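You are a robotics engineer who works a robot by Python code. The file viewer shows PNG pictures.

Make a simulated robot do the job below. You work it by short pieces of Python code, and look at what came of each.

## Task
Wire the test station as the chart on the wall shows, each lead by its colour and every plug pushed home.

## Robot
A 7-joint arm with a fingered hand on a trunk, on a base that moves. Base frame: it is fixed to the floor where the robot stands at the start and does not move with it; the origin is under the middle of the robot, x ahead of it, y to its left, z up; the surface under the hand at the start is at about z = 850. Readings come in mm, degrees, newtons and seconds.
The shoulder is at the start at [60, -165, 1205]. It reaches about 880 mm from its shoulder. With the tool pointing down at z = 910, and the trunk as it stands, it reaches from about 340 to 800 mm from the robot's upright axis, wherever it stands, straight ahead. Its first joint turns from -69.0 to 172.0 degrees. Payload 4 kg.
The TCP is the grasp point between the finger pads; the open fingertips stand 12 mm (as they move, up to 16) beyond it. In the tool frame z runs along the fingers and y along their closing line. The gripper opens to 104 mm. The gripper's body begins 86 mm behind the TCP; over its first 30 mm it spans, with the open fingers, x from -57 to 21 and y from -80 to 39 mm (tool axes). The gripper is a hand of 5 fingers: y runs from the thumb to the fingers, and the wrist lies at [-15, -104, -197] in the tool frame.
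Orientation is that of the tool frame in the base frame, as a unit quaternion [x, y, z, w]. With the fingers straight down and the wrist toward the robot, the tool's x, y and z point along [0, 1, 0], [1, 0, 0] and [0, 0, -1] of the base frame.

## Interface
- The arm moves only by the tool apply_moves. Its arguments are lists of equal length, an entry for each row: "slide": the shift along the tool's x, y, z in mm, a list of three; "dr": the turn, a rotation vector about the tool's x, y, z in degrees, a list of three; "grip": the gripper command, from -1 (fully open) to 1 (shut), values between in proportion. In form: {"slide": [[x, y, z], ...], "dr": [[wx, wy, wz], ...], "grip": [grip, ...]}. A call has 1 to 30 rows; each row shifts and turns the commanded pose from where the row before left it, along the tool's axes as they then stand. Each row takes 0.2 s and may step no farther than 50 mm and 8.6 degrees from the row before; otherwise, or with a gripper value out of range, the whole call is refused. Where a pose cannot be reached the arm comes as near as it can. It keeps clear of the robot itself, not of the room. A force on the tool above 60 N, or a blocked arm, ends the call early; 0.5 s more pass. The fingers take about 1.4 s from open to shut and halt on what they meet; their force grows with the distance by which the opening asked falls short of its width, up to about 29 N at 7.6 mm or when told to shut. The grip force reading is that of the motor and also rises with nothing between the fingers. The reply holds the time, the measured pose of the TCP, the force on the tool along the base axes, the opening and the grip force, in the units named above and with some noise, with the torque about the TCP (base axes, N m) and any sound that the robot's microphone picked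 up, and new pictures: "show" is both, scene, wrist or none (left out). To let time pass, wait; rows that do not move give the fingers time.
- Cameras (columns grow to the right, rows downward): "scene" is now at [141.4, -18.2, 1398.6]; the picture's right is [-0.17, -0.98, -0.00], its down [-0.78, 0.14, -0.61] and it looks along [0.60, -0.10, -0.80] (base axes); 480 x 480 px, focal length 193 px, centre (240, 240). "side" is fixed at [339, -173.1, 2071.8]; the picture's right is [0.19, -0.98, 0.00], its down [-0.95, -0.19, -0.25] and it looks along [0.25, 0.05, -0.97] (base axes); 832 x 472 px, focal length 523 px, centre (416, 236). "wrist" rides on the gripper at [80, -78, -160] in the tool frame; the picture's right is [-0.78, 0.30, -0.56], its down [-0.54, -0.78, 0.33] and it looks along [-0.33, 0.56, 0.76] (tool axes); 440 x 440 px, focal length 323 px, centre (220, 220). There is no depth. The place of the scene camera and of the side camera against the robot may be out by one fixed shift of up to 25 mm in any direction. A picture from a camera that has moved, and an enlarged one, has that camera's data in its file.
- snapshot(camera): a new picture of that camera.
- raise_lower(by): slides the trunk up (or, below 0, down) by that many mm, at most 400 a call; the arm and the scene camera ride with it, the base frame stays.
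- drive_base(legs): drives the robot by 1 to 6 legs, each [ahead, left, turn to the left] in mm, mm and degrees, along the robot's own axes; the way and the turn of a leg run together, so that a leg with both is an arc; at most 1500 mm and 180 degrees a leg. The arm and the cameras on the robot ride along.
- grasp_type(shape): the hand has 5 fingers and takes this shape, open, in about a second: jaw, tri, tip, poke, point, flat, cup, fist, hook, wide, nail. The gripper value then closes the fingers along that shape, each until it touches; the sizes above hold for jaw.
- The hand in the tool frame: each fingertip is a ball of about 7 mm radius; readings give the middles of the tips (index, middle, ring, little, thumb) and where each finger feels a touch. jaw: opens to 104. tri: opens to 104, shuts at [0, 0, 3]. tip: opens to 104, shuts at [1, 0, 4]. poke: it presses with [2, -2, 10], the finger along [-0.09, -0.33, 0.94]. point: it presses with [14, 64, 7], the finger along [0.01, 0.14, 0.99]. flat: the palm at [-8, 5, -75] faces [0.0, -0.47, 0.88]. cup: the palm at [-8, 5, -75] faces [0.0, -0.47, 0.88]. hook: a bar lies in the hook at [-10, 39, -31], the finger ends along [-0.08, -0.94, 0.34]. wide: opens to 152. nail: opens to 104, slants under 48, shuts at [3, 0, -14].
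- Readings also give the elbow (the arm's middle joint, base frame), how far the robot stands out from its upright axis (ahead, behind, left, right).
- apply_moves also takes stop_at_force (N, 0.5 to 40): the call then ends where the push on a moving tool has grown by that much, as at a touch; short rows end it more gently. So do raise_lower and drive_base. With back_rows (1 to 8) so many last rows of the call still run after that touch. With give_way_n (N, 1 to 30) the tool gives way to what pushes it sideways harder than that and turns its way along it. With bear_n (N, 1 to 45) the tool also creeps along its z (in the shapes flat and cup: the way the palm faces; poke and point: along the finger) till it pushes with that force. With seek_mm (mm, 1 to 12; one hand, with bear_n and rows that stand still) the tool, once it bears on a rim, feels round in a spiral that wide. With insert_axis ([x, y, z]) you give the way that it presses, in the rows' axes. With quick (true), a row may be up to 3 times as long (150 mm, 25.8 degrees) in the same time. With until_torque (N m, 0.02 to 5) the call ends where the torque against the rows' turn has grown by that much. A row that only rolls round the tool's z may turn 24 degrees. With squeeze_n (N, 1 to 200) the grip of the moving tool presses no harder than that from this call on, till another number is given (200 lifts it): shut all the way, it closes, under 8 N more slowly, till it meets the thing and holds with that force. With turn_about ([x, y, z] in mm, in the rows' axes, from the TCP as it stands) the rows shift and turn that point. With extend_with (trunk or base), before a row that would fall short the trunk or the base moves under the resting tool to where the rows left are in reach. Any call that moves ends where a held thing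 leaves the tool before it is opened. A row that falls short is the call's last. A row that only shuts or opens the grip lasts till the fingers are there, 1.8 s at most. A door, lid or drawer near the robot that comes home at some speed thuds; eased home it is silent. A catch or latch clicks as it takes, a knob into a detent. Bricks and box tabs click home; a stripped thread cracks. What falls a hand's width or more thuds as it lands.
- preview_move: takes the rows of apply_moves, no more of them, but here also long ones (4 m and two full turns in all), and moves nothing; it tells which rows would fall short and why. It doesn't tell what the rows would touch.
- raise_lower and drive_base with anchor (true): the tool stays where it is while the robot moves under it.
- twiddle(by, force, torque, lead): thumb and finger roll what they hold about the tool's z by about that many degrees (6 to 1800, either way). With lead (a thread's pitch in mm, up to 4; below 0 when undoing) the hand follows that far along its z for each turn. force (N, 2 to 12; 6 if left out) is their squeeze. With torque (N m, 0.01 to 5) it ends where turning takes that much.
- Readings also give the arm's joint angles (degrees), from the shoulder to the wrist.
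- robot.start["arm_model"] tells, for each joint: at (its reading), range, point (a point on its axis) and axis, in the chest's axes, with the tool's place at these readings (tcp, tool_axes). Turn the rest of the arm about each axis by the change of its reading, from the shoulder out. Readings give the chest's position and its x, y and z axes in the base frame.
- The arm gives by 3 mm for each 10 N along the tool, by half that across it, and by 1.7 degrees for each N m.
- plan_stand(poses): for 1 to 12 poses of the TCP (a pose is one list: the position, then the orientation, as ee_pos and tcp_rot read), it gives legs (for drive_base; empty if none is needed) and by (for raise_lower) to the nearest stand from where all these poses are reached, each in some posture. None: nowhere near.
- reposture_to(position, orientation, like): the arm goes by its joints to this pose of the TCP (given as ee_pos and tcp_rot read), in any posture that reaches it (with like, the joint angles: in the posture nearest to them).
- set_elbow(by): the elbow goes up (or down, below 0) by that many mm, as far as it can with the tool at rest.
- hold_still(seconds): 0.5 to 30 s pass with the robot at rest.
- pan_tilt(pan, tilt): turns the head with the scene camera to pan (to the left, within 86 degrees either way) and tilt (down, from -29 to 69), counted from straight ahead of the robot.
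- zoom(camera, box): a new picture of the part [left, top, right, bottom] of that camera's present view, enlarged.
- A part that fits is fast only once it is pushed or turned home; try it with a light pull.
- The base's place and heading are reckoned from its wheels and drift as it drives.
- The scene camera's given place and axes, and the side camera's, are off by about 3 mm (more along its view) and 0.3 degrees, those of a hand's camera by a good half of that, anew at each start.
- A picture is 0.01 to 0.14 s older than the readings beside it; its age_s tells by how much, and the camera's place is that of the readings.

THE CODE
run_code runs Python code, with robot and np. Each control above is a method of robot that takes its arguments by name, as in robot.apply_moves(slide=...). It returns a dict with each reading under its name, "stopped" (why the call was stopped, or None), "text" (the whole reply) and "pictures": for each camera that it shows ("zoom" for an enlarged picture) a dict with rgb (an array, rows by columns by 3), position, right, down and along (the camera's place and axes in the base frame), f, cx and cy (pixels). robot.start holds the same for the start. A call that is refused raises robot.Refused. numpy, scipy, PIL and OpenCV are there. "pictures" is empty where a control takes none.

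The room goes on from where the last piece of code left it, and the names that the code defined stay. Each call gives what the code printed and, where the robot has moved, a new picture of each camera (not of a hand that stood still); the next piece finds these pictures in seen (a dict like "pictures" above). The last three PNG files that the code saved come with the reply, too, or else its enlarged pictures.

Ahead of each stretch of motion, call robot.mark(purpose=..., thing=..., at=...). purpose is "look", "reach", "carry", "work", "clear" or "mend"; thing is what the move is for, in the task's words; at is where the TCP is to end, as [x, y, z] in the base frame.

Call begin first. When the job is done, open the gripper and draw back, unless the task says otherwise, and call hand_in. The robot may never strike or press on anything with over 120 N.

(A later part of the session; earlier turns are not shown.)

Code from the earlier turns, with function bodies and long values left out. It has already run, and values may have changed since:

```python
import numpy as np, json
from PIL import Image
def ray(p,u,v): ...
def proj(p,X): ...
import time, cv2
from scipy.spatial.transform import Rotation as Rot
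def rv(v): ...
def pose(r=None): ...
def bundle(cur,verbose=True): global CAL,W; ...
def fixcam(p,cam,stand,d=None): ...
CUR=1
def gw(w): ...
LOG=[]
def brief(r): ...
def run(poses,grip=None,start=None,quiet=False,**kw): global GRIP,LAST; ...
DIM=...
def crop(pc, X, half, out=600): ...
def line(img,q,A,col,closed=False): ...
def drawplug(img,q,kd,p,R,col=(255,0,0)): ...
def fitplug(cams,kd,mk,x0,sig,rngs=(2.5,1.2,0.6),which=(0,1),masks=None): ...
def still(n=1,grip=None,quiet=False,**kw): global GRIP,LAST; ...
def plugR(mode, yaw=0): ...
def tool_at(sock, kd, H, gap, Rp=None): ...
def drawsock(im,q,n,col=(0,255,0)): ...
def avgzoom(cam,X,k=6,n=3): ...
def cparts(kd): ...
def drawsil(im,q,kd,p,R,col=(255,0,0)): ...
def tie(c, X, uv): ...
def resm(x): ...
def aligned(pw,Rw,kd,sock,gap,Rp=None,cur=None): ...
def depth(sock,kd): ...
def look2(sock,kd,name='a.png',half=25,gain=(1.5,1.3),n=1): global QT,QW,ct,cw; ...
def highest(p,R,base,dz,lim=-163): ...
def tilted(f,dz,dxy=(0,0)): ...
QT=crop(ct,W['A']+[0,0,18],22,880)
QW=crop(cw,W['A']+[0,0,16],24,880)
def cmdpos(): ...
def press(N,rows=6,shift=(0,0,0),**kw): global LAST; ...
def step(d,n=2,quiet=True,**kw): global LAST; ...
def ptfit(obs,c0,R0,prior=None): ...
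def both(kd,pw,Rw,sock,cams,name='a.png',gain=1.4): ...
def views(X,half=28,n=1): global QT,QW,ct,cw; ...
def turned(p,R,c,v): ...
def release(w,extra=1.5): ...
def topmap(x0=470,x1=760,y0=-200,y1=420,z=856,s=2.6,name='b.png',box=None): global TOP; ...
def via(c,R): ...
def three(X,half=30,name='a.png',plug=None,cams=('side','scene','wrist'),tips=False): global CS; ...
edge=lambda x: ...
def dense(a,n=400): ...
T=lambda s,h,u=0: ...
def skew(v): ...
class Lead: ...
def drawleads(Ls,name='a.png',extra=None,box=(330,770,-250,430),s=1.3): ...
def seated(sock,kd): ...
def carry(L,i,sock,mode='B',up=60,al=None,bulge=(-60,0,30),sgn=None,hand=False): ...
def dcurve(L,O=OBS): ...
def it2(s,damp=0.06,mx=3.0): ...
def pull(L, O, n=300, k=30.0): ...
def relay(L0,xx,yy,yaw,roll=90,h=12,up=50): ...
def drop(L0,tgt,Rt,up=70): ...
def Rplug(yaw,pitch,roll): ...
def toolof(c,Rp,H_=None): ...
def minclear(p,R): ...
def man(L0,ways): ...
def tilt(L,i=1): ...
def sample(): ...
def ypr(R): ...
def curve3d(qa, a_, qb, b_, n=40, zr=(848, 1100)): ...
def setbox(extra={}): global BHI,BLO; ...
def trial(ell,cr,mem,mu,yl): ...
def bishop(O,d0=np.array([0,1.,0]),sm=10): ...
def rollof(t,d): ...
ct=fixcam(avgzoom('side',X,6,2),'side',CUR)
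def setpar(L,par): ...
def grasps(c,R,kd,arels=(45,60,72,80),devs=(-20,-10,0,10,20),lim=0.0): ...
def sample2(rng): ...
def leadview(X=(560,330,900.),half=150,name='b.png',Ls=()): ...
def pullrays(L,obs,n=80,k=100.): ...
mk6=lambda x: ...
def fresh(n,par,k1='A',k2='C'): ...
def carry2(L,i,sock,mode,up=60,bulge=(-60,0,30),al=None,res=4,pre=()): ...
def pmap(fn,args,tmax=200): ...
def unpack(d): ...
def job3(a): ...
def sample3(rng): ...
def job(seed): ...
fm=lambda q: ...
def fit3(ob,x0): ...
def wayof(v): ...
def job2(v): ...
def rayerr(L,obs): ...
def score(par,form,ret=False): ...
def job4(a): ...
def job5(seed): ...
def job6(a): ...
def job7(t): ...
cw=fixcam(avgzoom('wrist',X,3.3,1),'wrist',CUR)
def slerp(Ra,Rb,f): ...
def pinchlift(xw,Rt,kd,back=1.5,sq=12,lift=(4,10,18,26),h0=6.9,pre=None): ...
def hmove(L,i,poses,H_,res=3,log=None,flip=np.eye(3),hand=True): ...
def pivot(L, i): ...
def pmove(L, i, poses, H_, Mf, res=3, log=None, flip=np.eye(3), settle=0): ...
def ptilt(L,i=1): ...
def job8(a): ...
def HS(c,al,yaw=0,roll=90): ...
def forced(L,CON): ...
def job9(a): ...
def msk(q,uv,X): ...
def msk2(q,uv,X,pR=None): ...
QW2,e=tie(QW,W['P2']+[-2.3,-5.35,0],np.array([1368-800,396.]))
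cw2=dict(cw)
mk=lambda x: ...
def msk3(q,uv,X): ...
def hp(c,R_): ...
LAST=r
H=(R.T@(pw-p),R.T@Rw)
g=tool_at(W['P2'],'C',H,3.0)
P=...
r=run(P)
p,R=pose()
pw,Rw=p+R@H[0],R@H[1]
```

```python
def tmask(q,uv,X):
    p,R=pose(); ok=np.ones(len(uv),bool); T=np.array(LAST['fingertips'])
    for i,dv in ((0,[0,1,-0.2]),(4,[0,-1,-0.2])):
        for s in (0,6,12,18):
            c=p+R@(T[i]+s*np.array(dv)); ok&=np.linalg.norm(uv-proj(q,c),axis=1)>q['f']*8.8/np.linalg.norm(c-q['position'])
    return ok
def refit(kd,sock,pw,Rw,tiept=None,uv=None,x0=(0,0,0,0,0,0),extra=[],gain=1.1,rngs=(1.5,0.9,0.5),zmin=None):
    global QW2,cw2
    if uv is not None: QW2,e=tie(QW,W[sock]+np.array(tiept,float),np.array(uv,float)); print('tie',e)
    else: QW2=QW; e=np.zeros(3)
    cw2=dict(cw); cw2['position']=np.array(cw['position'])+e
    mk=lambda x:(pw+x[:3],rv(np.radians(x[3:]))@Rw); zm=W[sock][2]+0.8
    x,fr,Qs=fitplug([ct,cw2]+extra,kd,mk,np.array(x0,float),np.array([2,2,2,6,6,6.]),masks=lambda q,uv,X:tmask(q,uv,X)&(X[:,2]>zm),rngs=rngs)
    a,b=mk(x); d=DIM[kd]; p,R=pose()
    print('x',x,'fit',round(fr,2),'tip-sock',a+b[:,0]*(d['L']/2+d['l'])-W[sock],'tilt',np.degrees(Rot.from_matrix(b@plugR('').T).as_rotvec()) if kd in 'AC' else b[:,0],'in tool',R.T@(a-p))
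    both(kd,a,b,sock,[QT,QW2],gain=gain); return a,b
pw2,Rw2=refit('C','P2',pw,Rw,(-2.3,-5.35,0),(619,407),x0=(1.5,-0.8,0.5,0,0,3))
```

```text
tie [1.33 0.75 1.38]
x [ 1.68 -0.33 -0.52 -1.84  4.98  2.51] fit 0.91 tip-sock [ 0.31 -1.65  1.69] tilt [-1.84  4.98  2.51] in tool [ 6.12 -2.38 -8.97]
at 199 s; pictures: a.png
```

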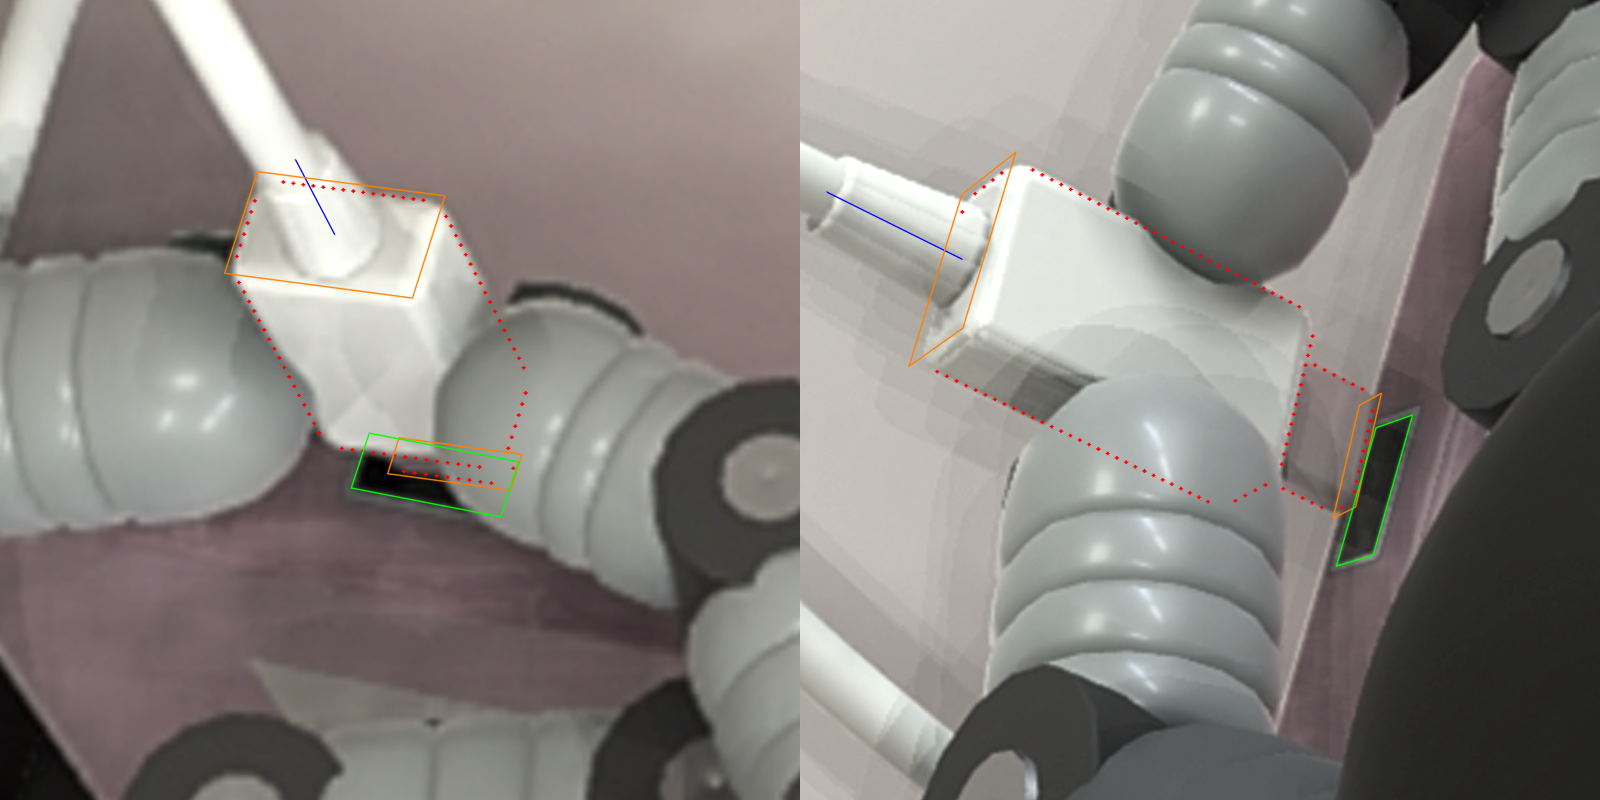

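```python
Rp=rv(np.radians([0,1.5,0]))@plugR('')
def aligned2(pw,Rw,kd,sock,gap,Rp):
    p,R=pose(); H_=(R.T@(pw-p),R.T@Rw); d=DIM[kd]; c=np.array(sock)+[0,0,gap]-Rp[:,0]*(d['l']+d['L']/2); Rn=Rp@H_[1].T
    return (c-Rn@H_[0],Rn),H_
g,H=aligned2(pw2,Rw2,'C',W['P2'],0.9,Rp); p,R=pose(); pc=cmdpos(); print(p,pc,g[0])
robot.mark(purpose='work',thing='white lead, small plug into phone 2',at=(g[0]+[0,0,-7]).tolist())
st=(p+pc)/2
r=run([(st+(g[0]-st)*0.5+[0,0,0.5],slerp(R,g[1],0.5)),g],start=(st,R),quiet=True); still(1); print(depth('P2','C'))
```

```text
[ 730.   234.7 1028.8] [ 730.11  235.22 1030.27] [ 728.89  235.55 1028.54]
t 200.5 p [728.8, 236.2, 1028.3] F [-1.0, -0.1, 1.0] T [0.0, 0.0, -0.02] w 6.3 ff 5.5 q [100, 2, -130, 52, -142, 100, 27] el [368, 108, 1120]
   > mean force: [-0.59, -0.27, 1.2]
   > touch: [[2.0, 5.2, -11.2], -, -, -, [2.5, -6.6, -12.8]]
   > joints allow a turn about the tool's z of: [160.0, -50.0]
   tips [3.4, 9.3, -12.7] [2.7, -13.3, -15.4]
[-0.13  0.59  0.68]
at 201 s; pictures: scene, wrist, side
```

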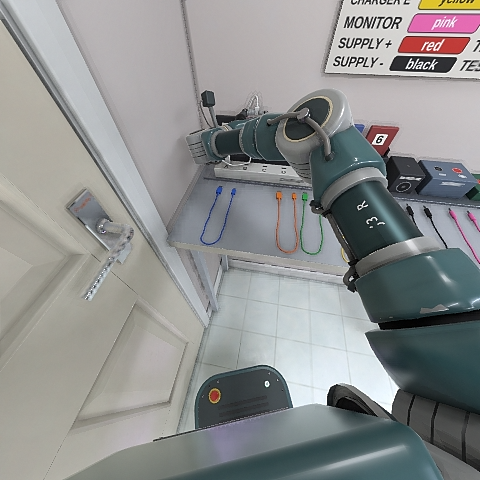

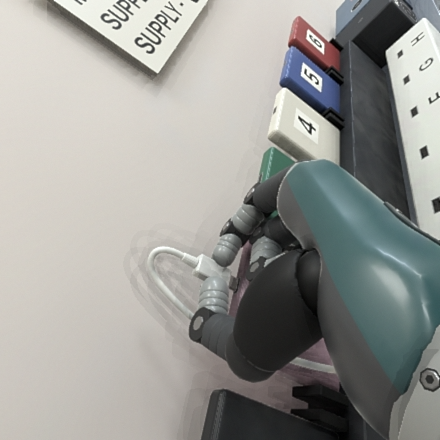

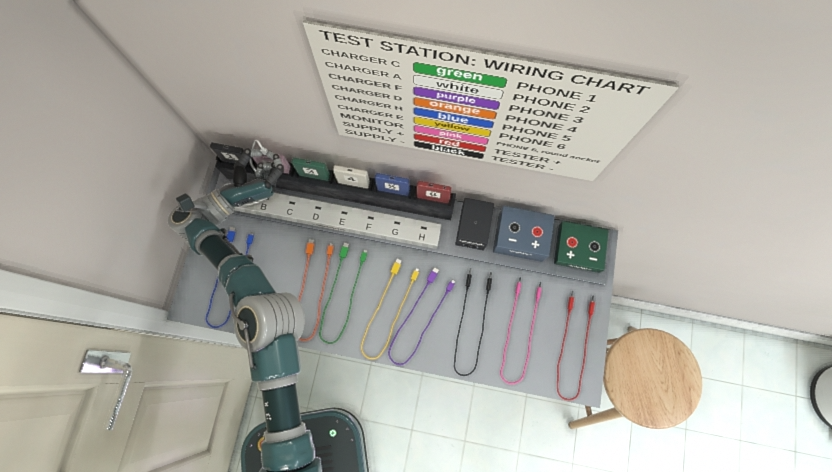

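```python
p,R=pose(); pw,Rw=p+R@H[0],R@H[1]
views(pw+[0,0,-8],24,3); both('C',pw,Rw,'P2',[QT,QW],gain=1.2)
```

```text
at 201 s; pictures: a.png
```

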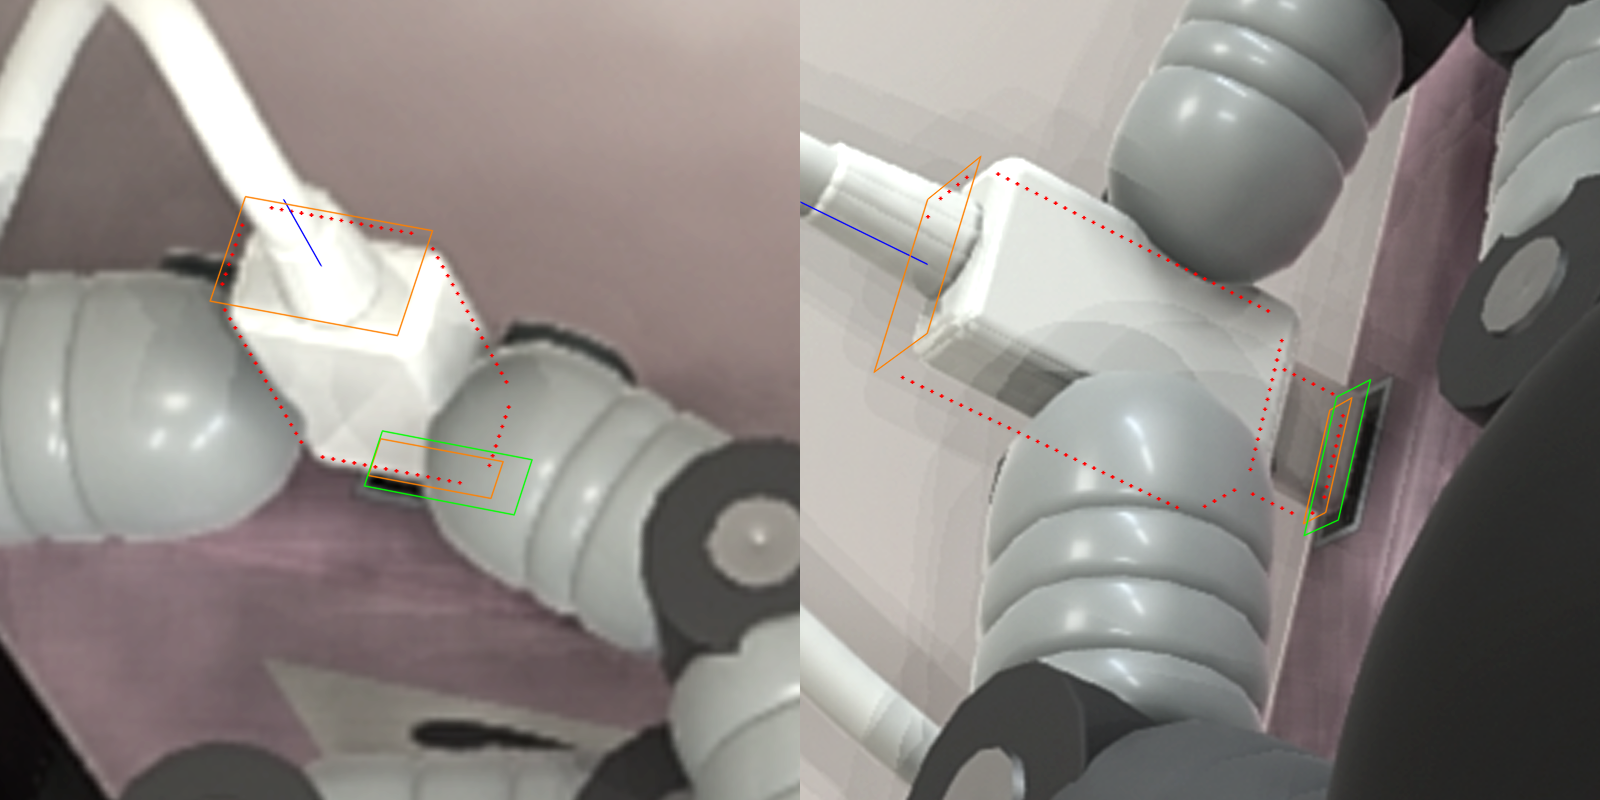

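```python
pw2,Rw2=refit('C','P2',pw,Rw,(-2.3,-5.35,0),(592,375),x0=(-0.3,-0.3,-0.5,0,-3,0))
cz=fixcam(avgzoom('wrist',W['P2']+[0,0,2],6,8),'wrist',CUR); cz['position']=cw2['position']
q=crop(cz,W['P2']+[0,0,2],9,700); im=(np.clip((q['rgb'].astype(float)/255*1.8),0,1)**0.7*255).astype(np.uint8); im2=im.copy(); drawplug(im2,q,'C',pw2,Rw2); drawsock(im2,q,'P2')
Image.fromarray(np.hstack([im,im2])).save('b.png')
```

```text
tie [ 0.49 -0.01  0.87]
x [-0.51 -0.73  0.09  1.01 -1.01 -0.15] fit 0.95 tip-sock [-0.34  0.16  0.77] tilt [1.   0.61 0.21] in tool [ 6.27 -1.62 -9.42]
at 201 s; pictures: a.png, b.png
```

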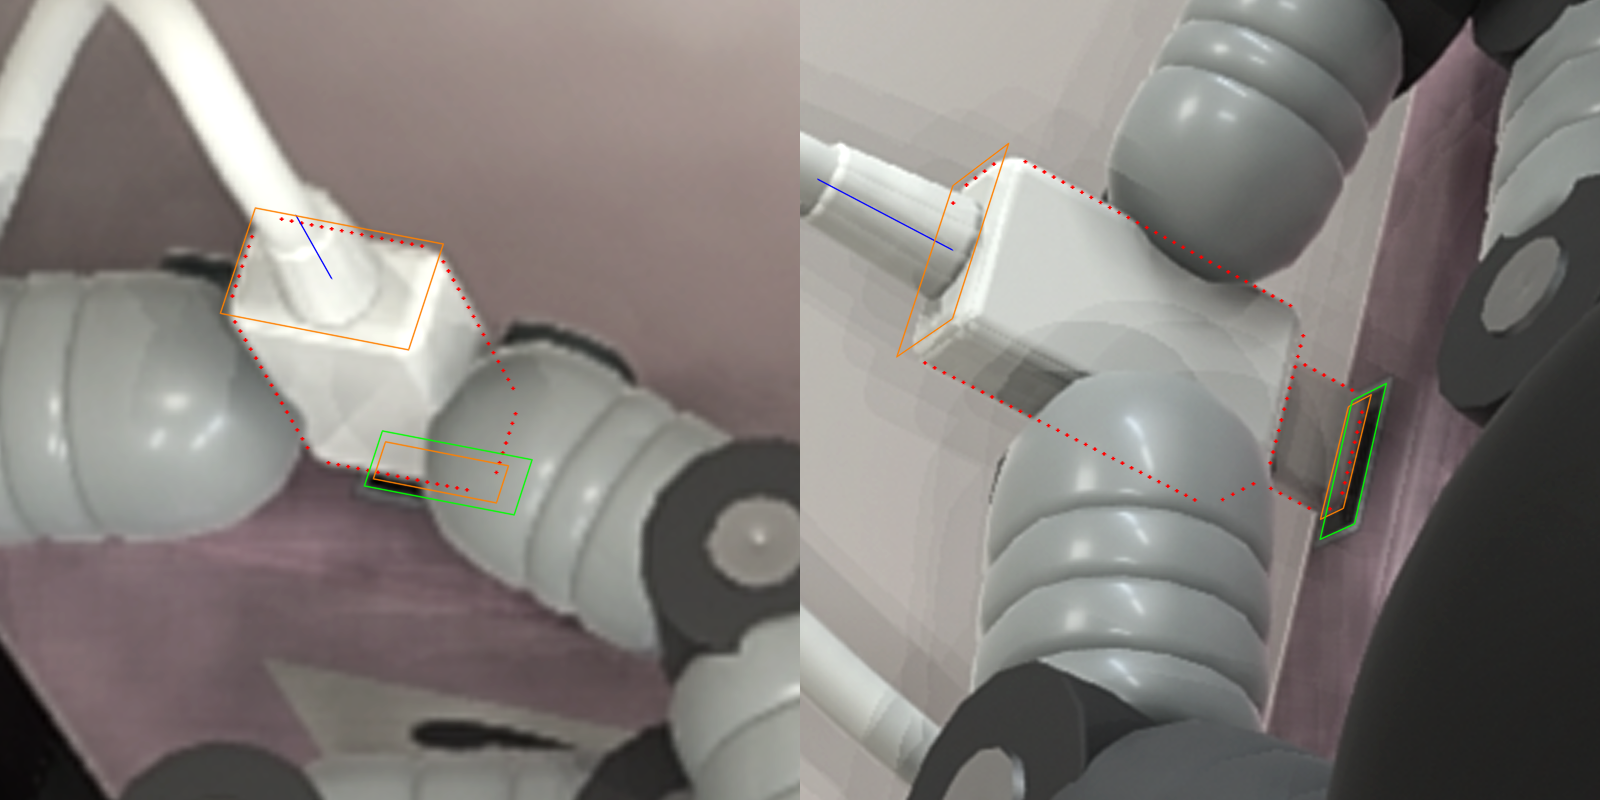

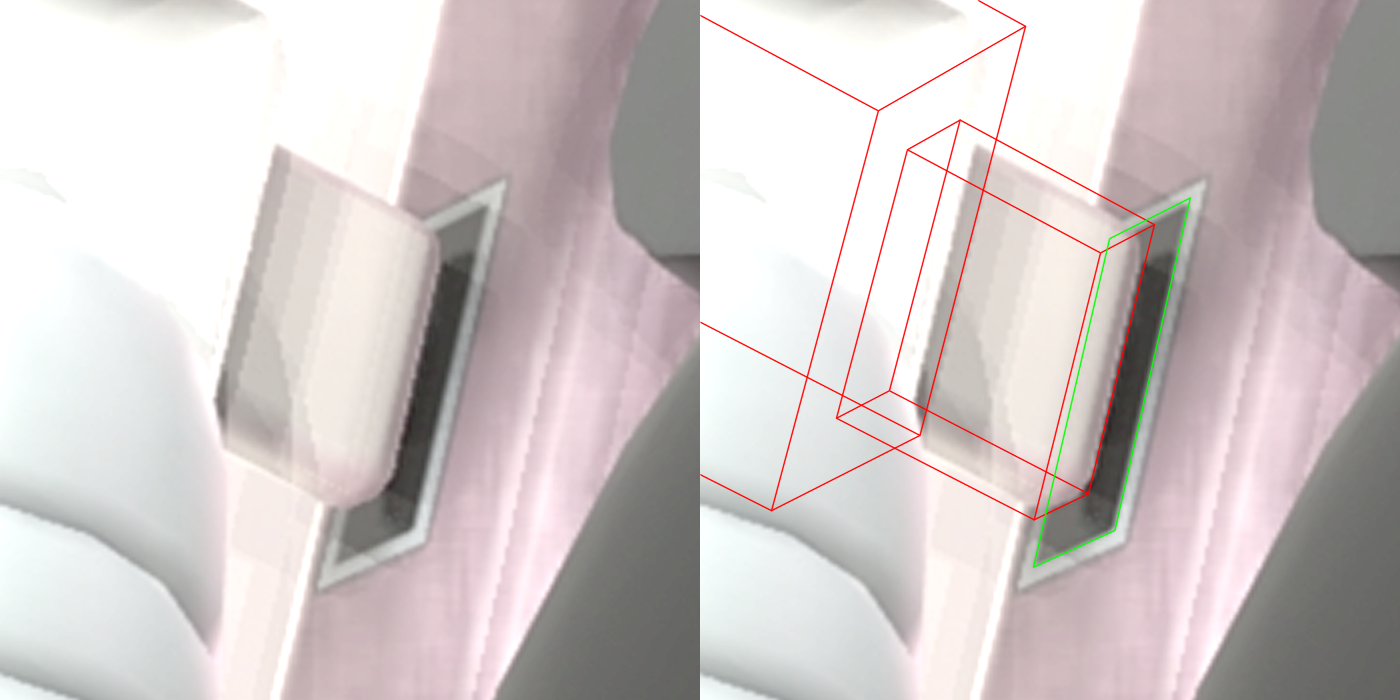

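```python
p,R=pose(); H=(R.T@(pw2-p),R.T@Rw2); pc=cmdpos(); print(p,pc)
r=run([(p+[0.2,0,-d],R) for d in (1,2,3,4,5,6,7)],stop_at_force=5.0,squeeze_n=20); still(1); print(depth('P2','C'),cmdpos())
p,R=pose(); pw,Rw=p+R@H[0],R@H[1]
views(pw+[0,0,-5],24,2); both('C',pw,Rw,'P2',[QT,QW],gain=1.2)
```

```text
[ 728.8  236.2 1028.3] [ 729.06  236.11 1029.44]
t 202.6 p [727.9, 235.2, 1024.9] F [-1.4, -1.3, 1.5] T [0.07, 0.07, 0.04] w 4.9 ff 20.0 q [100, 2, -130, 52, -142, 100, 27] el [370, 109, 1117]
   > touch: [[1.0, 4.6, -8.4], -, -, -, [0.8, -8.0, -8.7]]
   > joints allow a turn about the tool's z of: [160.0, -50.0]
   > stopped in row 7: the force on the tool changed by as much as was asked; the commanded pose now lies on the row's line, as far along as the tool got
   tips [3.4, 9.3, -12.7] [4.5, -12.7, -14.5]
   err [-1.1 -1.   3.6] [ 0.17 -0.09 -0.16]
t 203.3 p [727.7, 235.5, 1025.4] F [-0.8, 0.2, 1.1] T [0.05, 0.02, 0.03] w 4.8 ff 9.7 q [100, 2, -130, 52, -142, 100, 27] el [370, 109, 1117]
   > mean force: [-0.94, -0.01, 1.33]
   > touch: [[1.6, 5.2, -8.8], -, -, -, [0.3, -8.0, -10.0]]
   > joints allow a turn about the tool's z of: [160.0, -50.0]
   tips [3.9, 10.0, -11.7] [3.0, -12.8, -13.7]
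[-1.41 -0.48 -2.14] [ 728.6   236.14 1026.02]
at 204 s; pictures: scene, wrist, side, a.png
```

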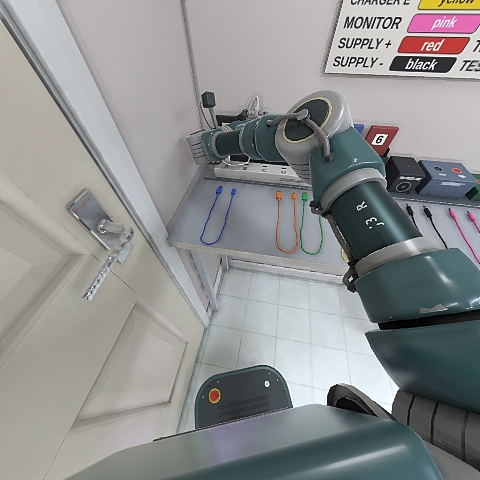

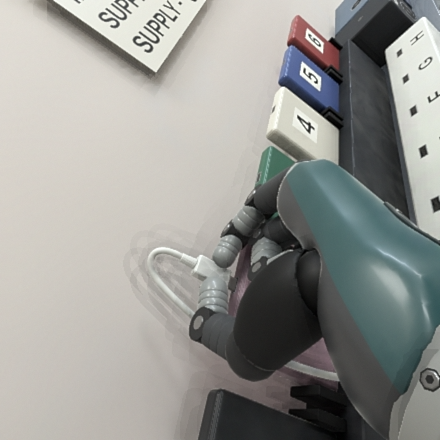

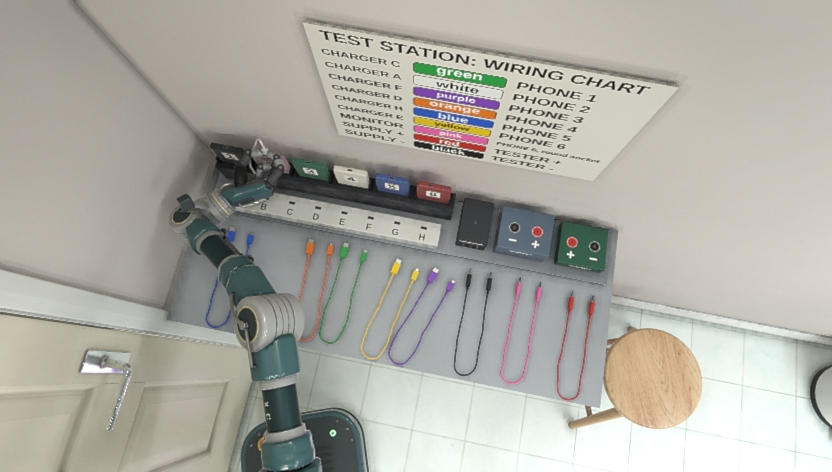

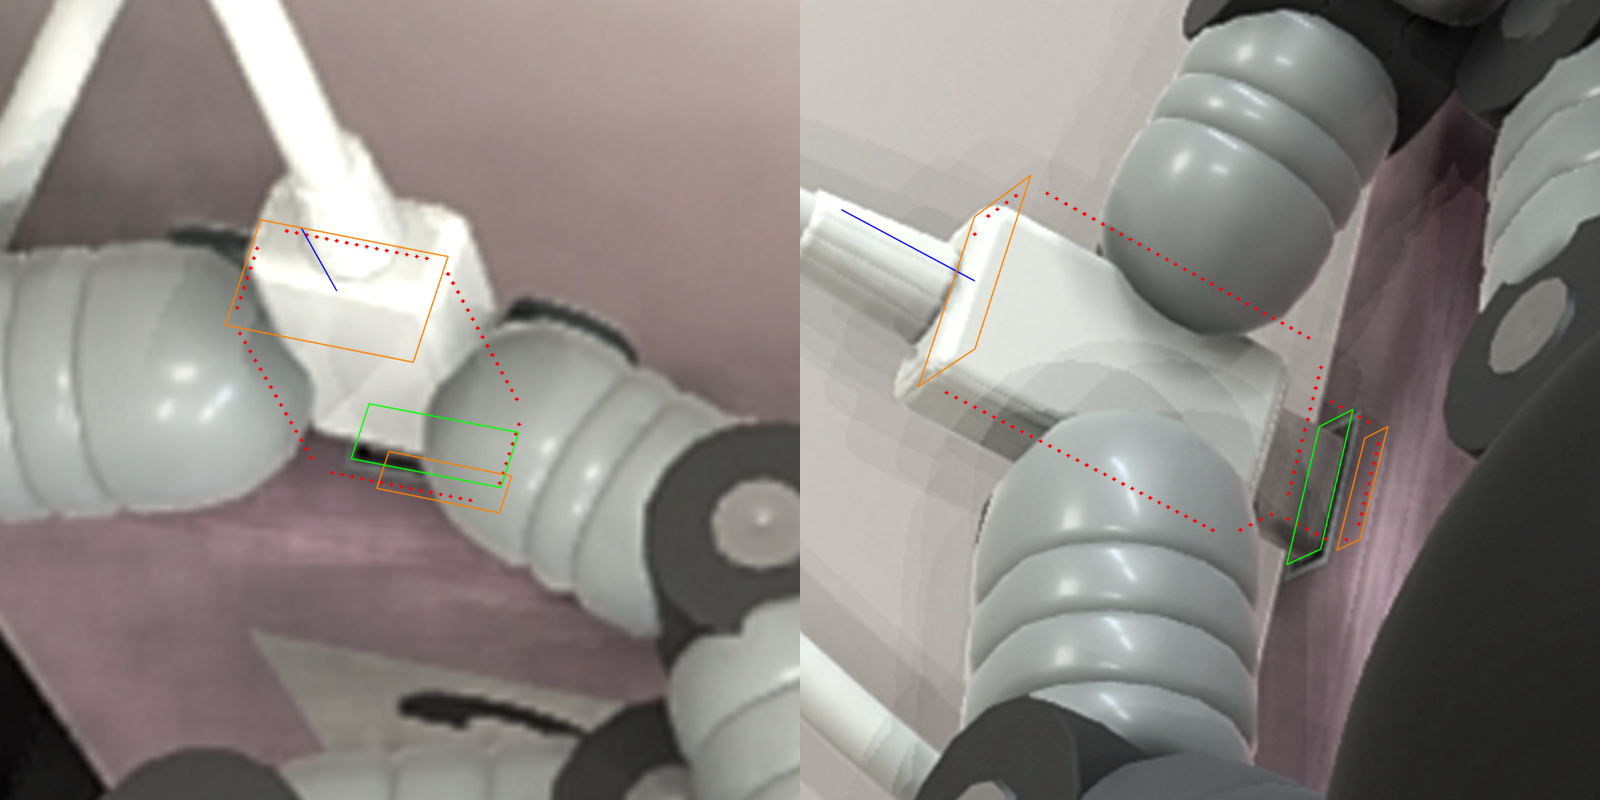

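```python
pw2,Rw2=refit('C','P2',W['P2']+[0,0,16.5],plugR(''),(-2.3,-5.35,0),(558,409),x0=(2,-0.5,0,2,6,0))
def tipzoom(sock,kd,pw,Rw,name='b.png',half=9,gain=1.8):
    cz=fixcam(avgzoom('wrist',W[sock]+[0,0,2],6,6),'wrist',CUR); cz['position']=cw2['position']
    q=crop(cz,W[sock]+[0,0,2],half,700); im=(np.clip((q['rgb'].astype(float)/255*gain),0,1)**0.7*255).astype(np.uint8); im2=im.copy(); drawplug(im2,q,kd,pw,Rw); drawsock(im2,q,sock)
    Image.fromarray(np.hstack([im,im2])).save(name)
tipzoom('P2','C',pw2,Rw2)
```

```text
tie [-0.16 -0.43  0.18]
x [ 1.27 -0.76 -0.48  2.68  4.18 -0.02] fit 0.95 tip-sock [ 0.02  0.04 -1.12] tilt [ 2.68  4.18 -0.02] in tool [ 7.06 -1.91 -6.85]
at 204 s; pictures: a.png, b.png
```

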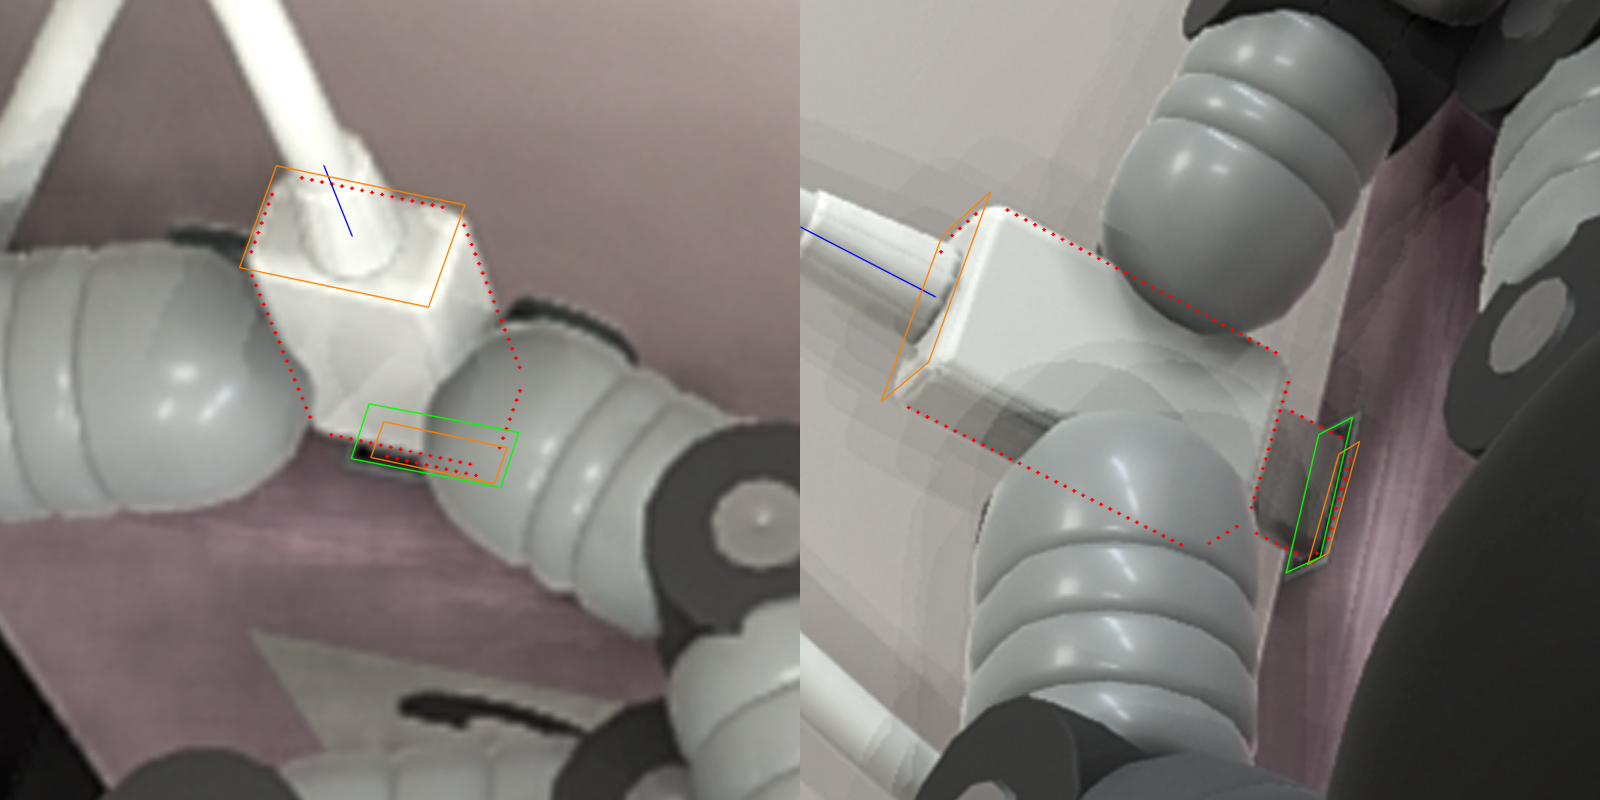

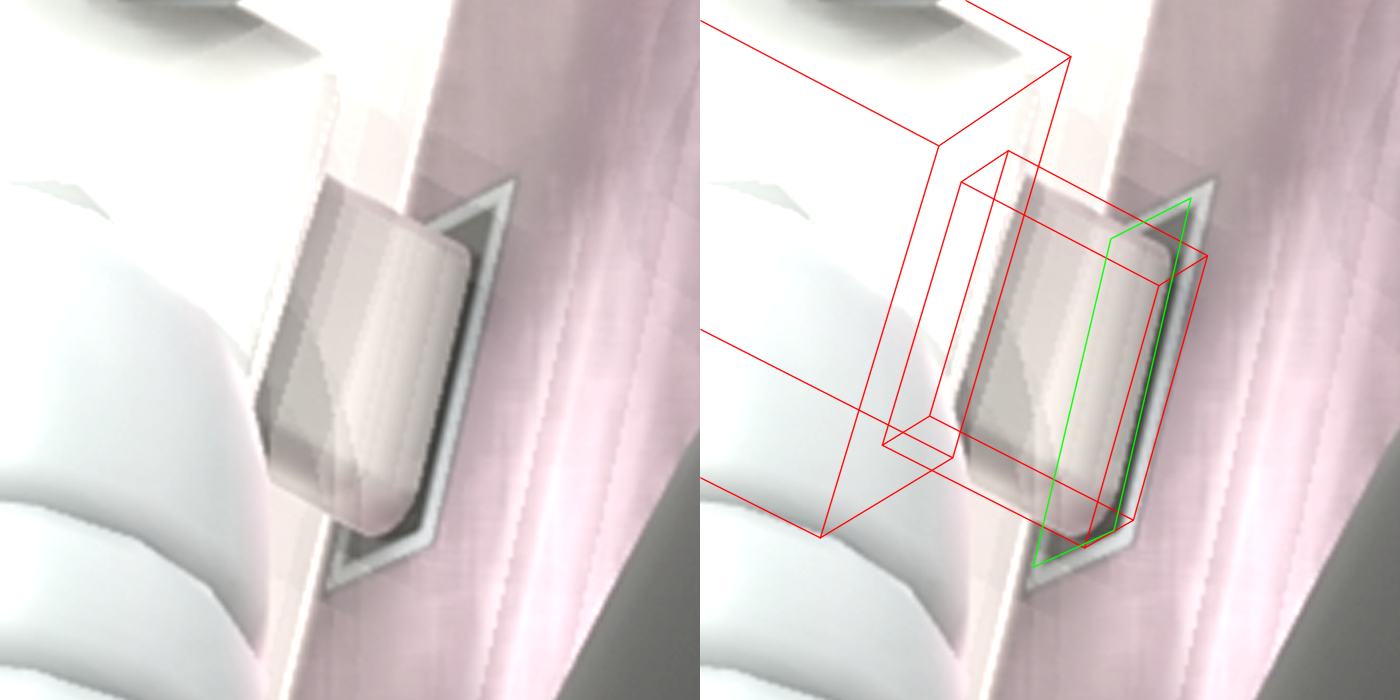

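```python
p,R=pose(); H=(R.T@(pw2-p),R.T@Rw2)
r=press(10,rows=5,shift=(-0.5,0.6,0),squeeze_n=12); print(depth('P2','C'),cmdpos())
p,R=pose(); pw,Rw=p+R@H[0],R@H[1]
views(pw+[0,0,-5],24,2); both('C',pw,Rw,'P2',[QT,QW],gain=1.2)
```

```text
t 204.7 p [728.8, 234.0, 1024.6] F [-0.9, -1.5, 7.5] T [0.08, 0.08, 0.02] w 5.4 ff 12.2 q [100, 2, -131, 51, -143, 100, 27] el [368, 109, 1116]
   > mean force: [-0.79, -0.88, 6.73]
   > touch: [[2.4, 5.3, -10.8], -, -, -, [2.0, -8.3, -9.9]]
   > joints allow a turn about the tool's z of: [150.0, -50.0]
   tips [2.6, 8.8, -12.7] [5.3, -12.6, -13.4]
[ 1.15 -1.43 -1.94] [ 728.49  236.06 1020.33]
at 205 s; pictures: scene, wrist, side, a.png
```

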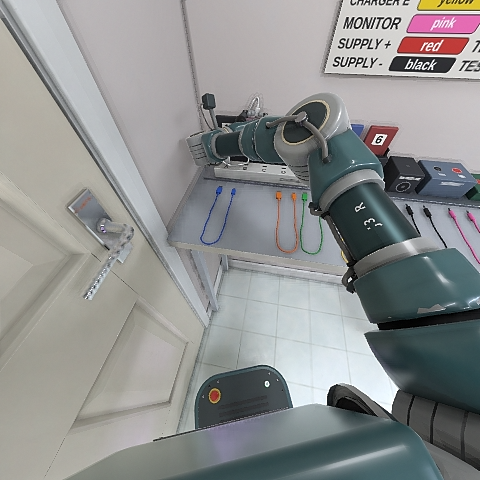

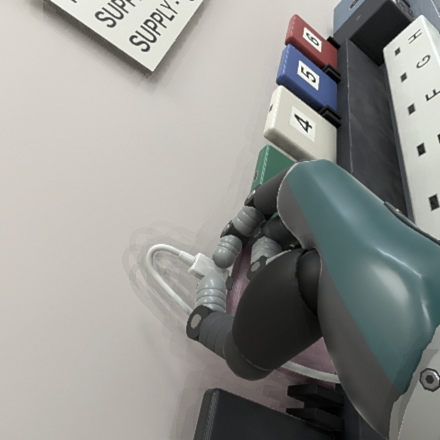

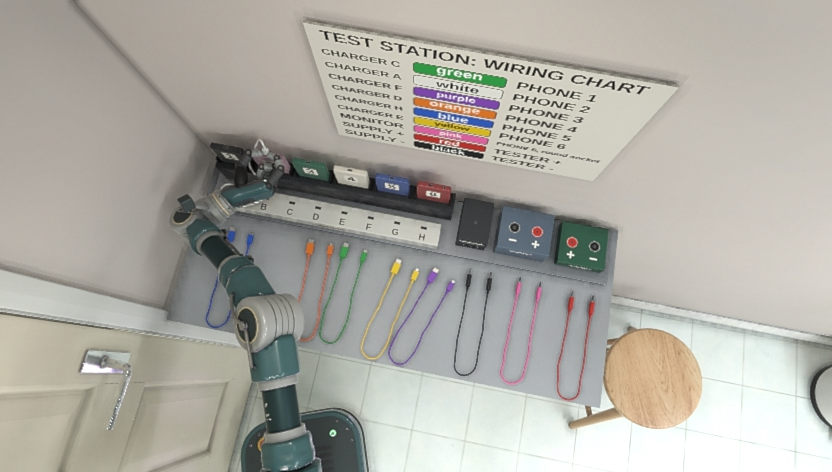

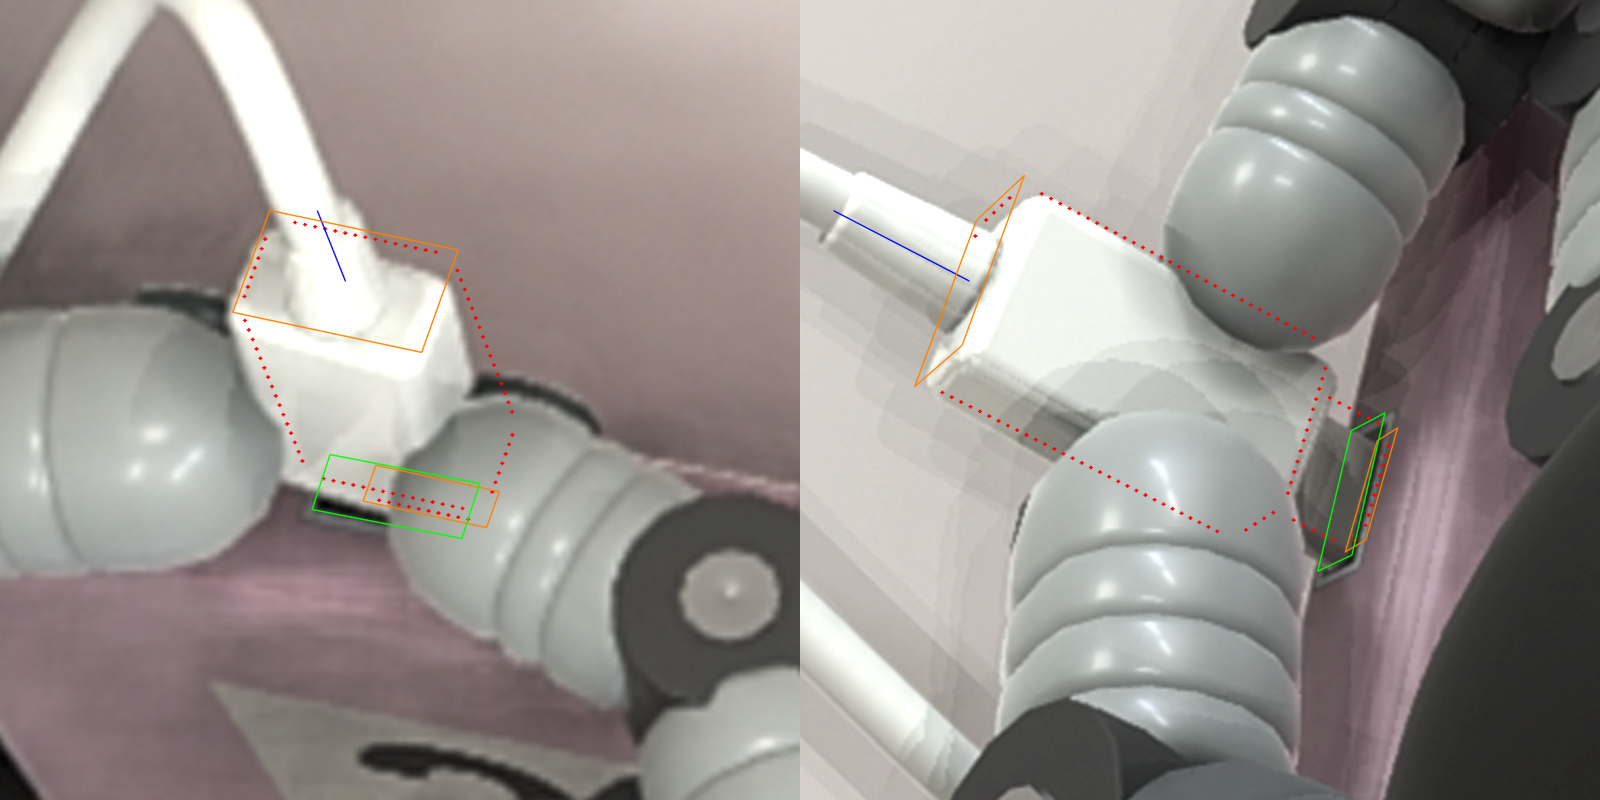

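```python
pw2,Rw2=refit('C','P2',W['P2']+[0,0,16.0],plugR(''),(-2.3,-5.35,0),(596,412),x0=(1.5,-1.2,0,5,5,0))
tipzoom('P2','C',pw2,Rw2)
three(W['P2']+[-10,25,5],50,'c.png',cams=('side','scene','wrist'))
```

```text
tie [ 0.04 -0.34  0.45]
x [ 1.21 -1.38 -0.5   5.73  4.75 -1.88] fit 0.86 tip-sock [-0.18  0.36 -1.55] tilt [ 5.73  4.75 -1.88] in tool [ 7.4  -2.72 -8.03]
at 205 s; pictures: a.png, b.png, c.png
```

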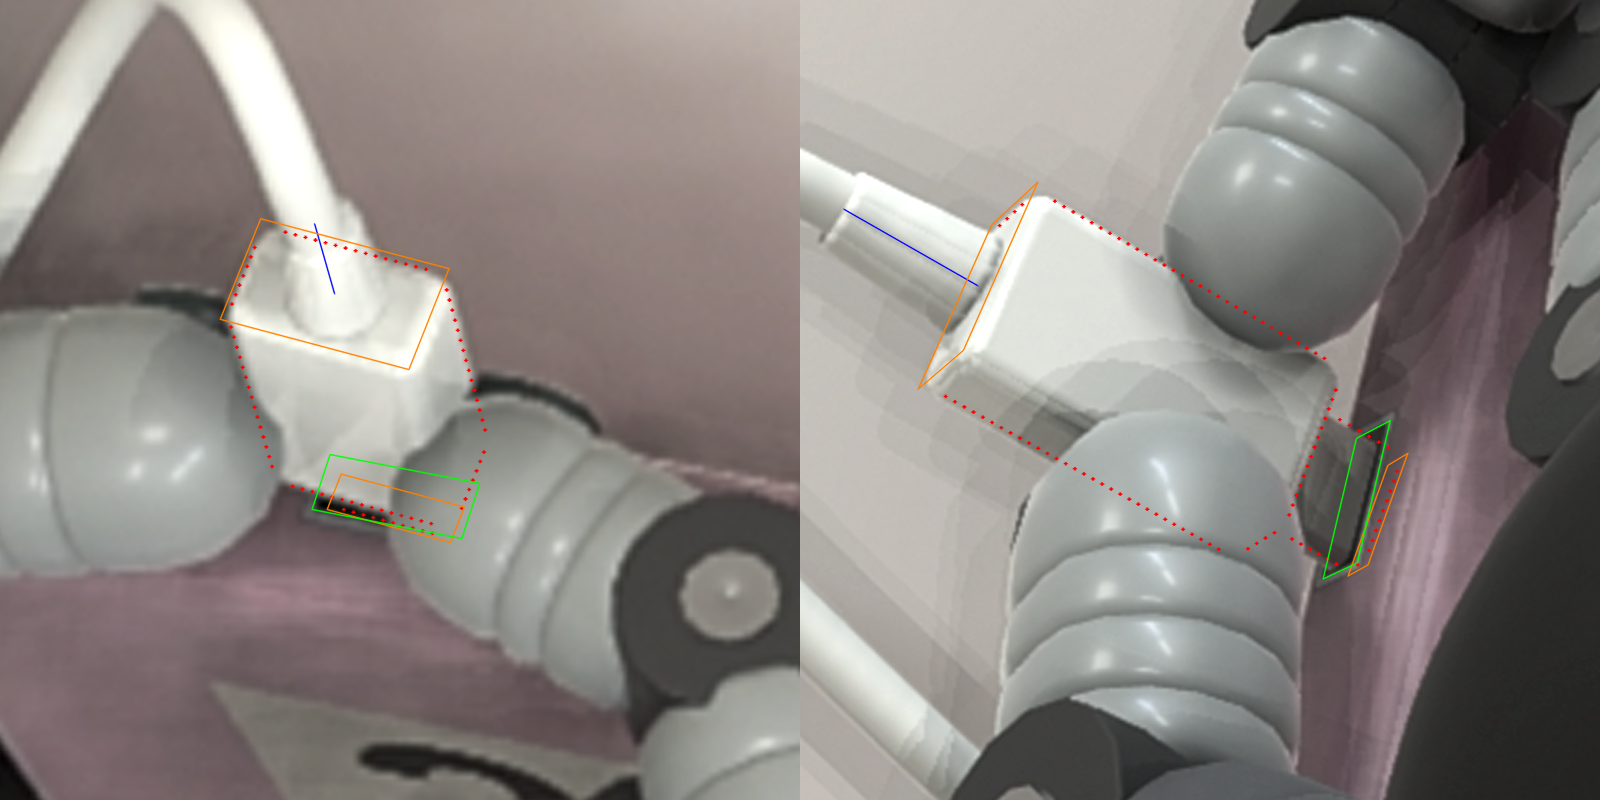

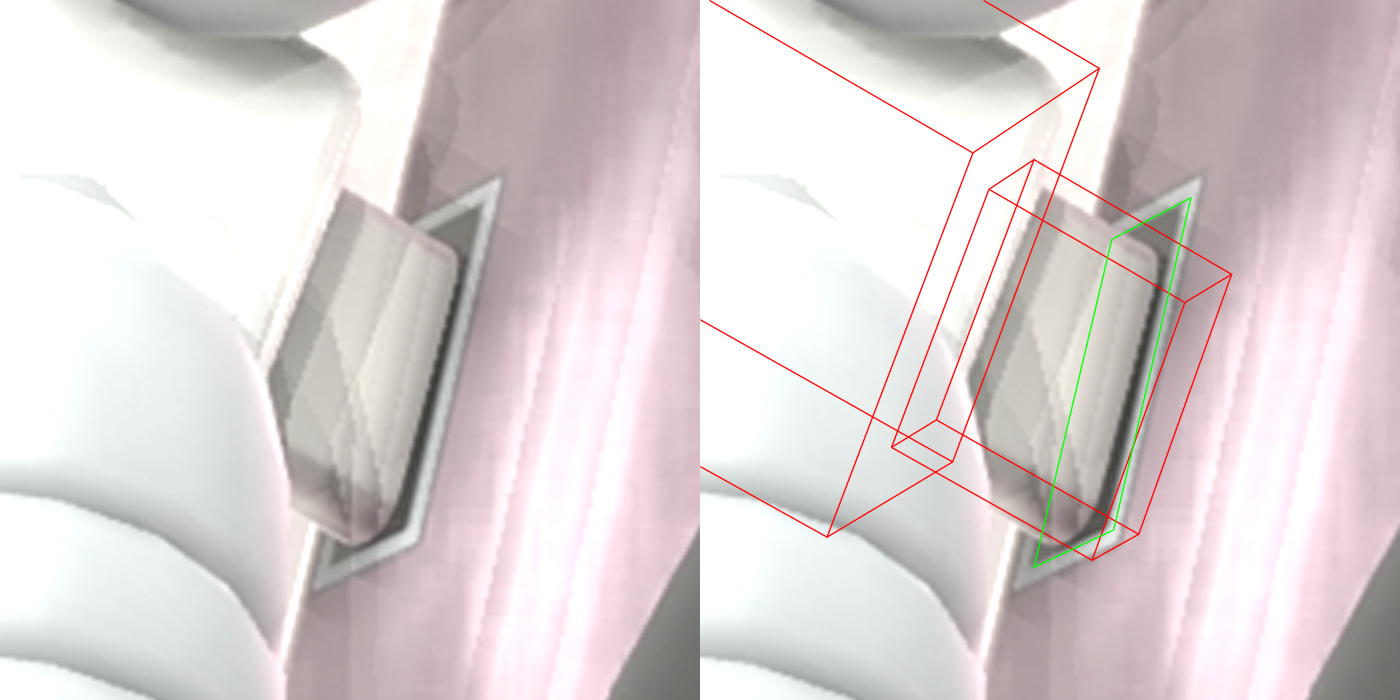

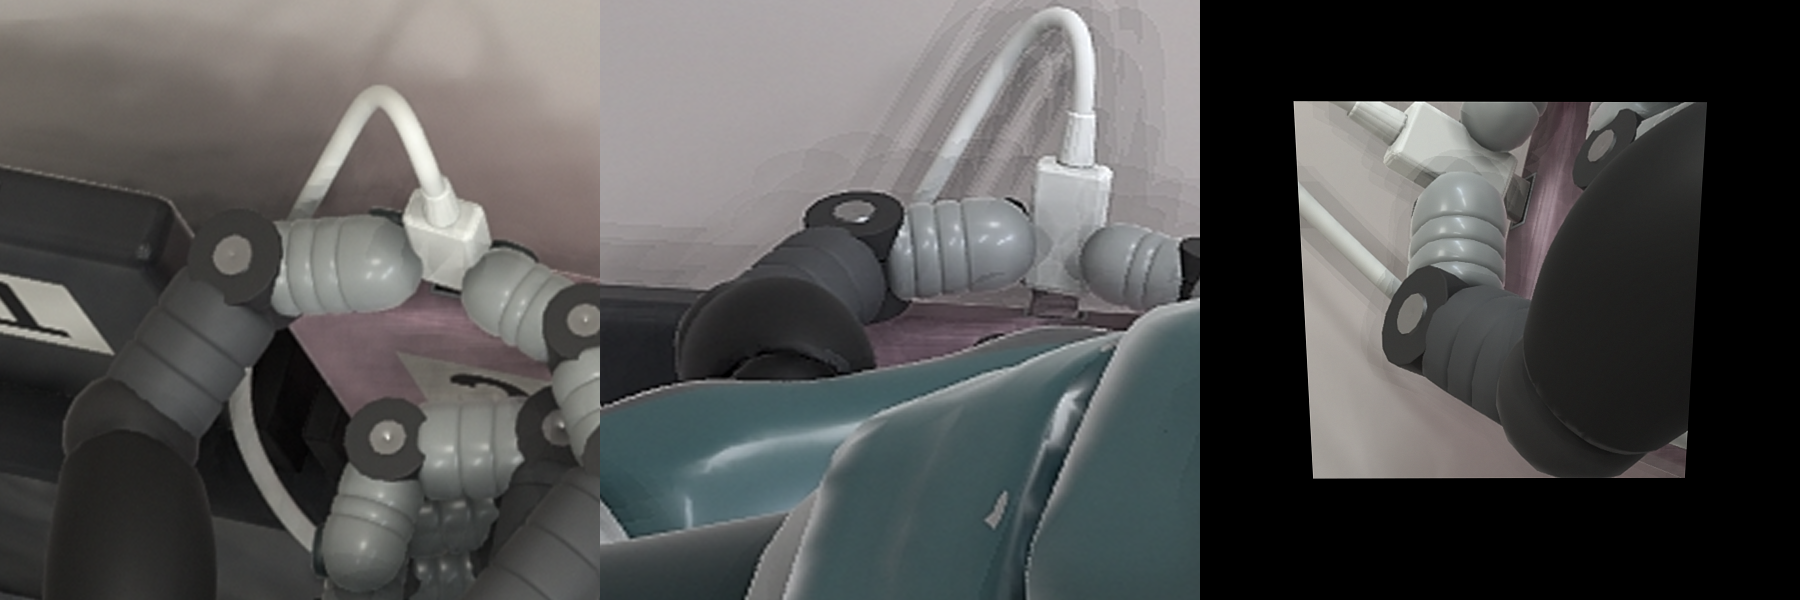

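```python
def tri(obs):
    A=np.zeros((3,3));b=np.zeros(3)
    for q,uv in obs:
        o,d=ray(q,*uv); M=np.eye(3)-np.outer(d,d); A+=M; b+=M@o
    X=np.linalg.solve(A,b); return X,[np.round(proj(q,X)-uv,1) for q,uv in obs]
X,res=tri([(CS['side'][1],(232,254)),(CS['scene'][1],(253,211)),(CS['wrist'][1],(213,316))]); p,R=pose(); print(X,res,R.T@(X-p))
c=fixcam(avgzoom('scene',X+[0,-5,-12],6,4),'scene',CUR); q=crop(c,X+[0,-5,-12],25,900); im=cv2.convertScaleAbs(q['rgb'],alpha=1.9)
for dz in (0,-15,-20): 
    t=np.linspace(0,2*np.pi,25); line(im,q,X+np.c_[7.5*np.cos(t),7.5*np.sin(t),dz+0*t],(0,255,255),True)
line(im,q,[[713.4,200,1016.1],[713.4,275.5,1016.1],[724.8,275.5,1016.1],[724.8,200,1016.1]],(0,255,0),True)
Image.fromarray(im).save('a.png')
```

```text
[ 709.85  271.68 1035.66] [array([-0.3, -1. ]), array([-1.2,  2.6]), array([-1.5, -2.2])] [ 10.89 -36.57 -21.1 ]
at 205 s; pictures: a.png
```

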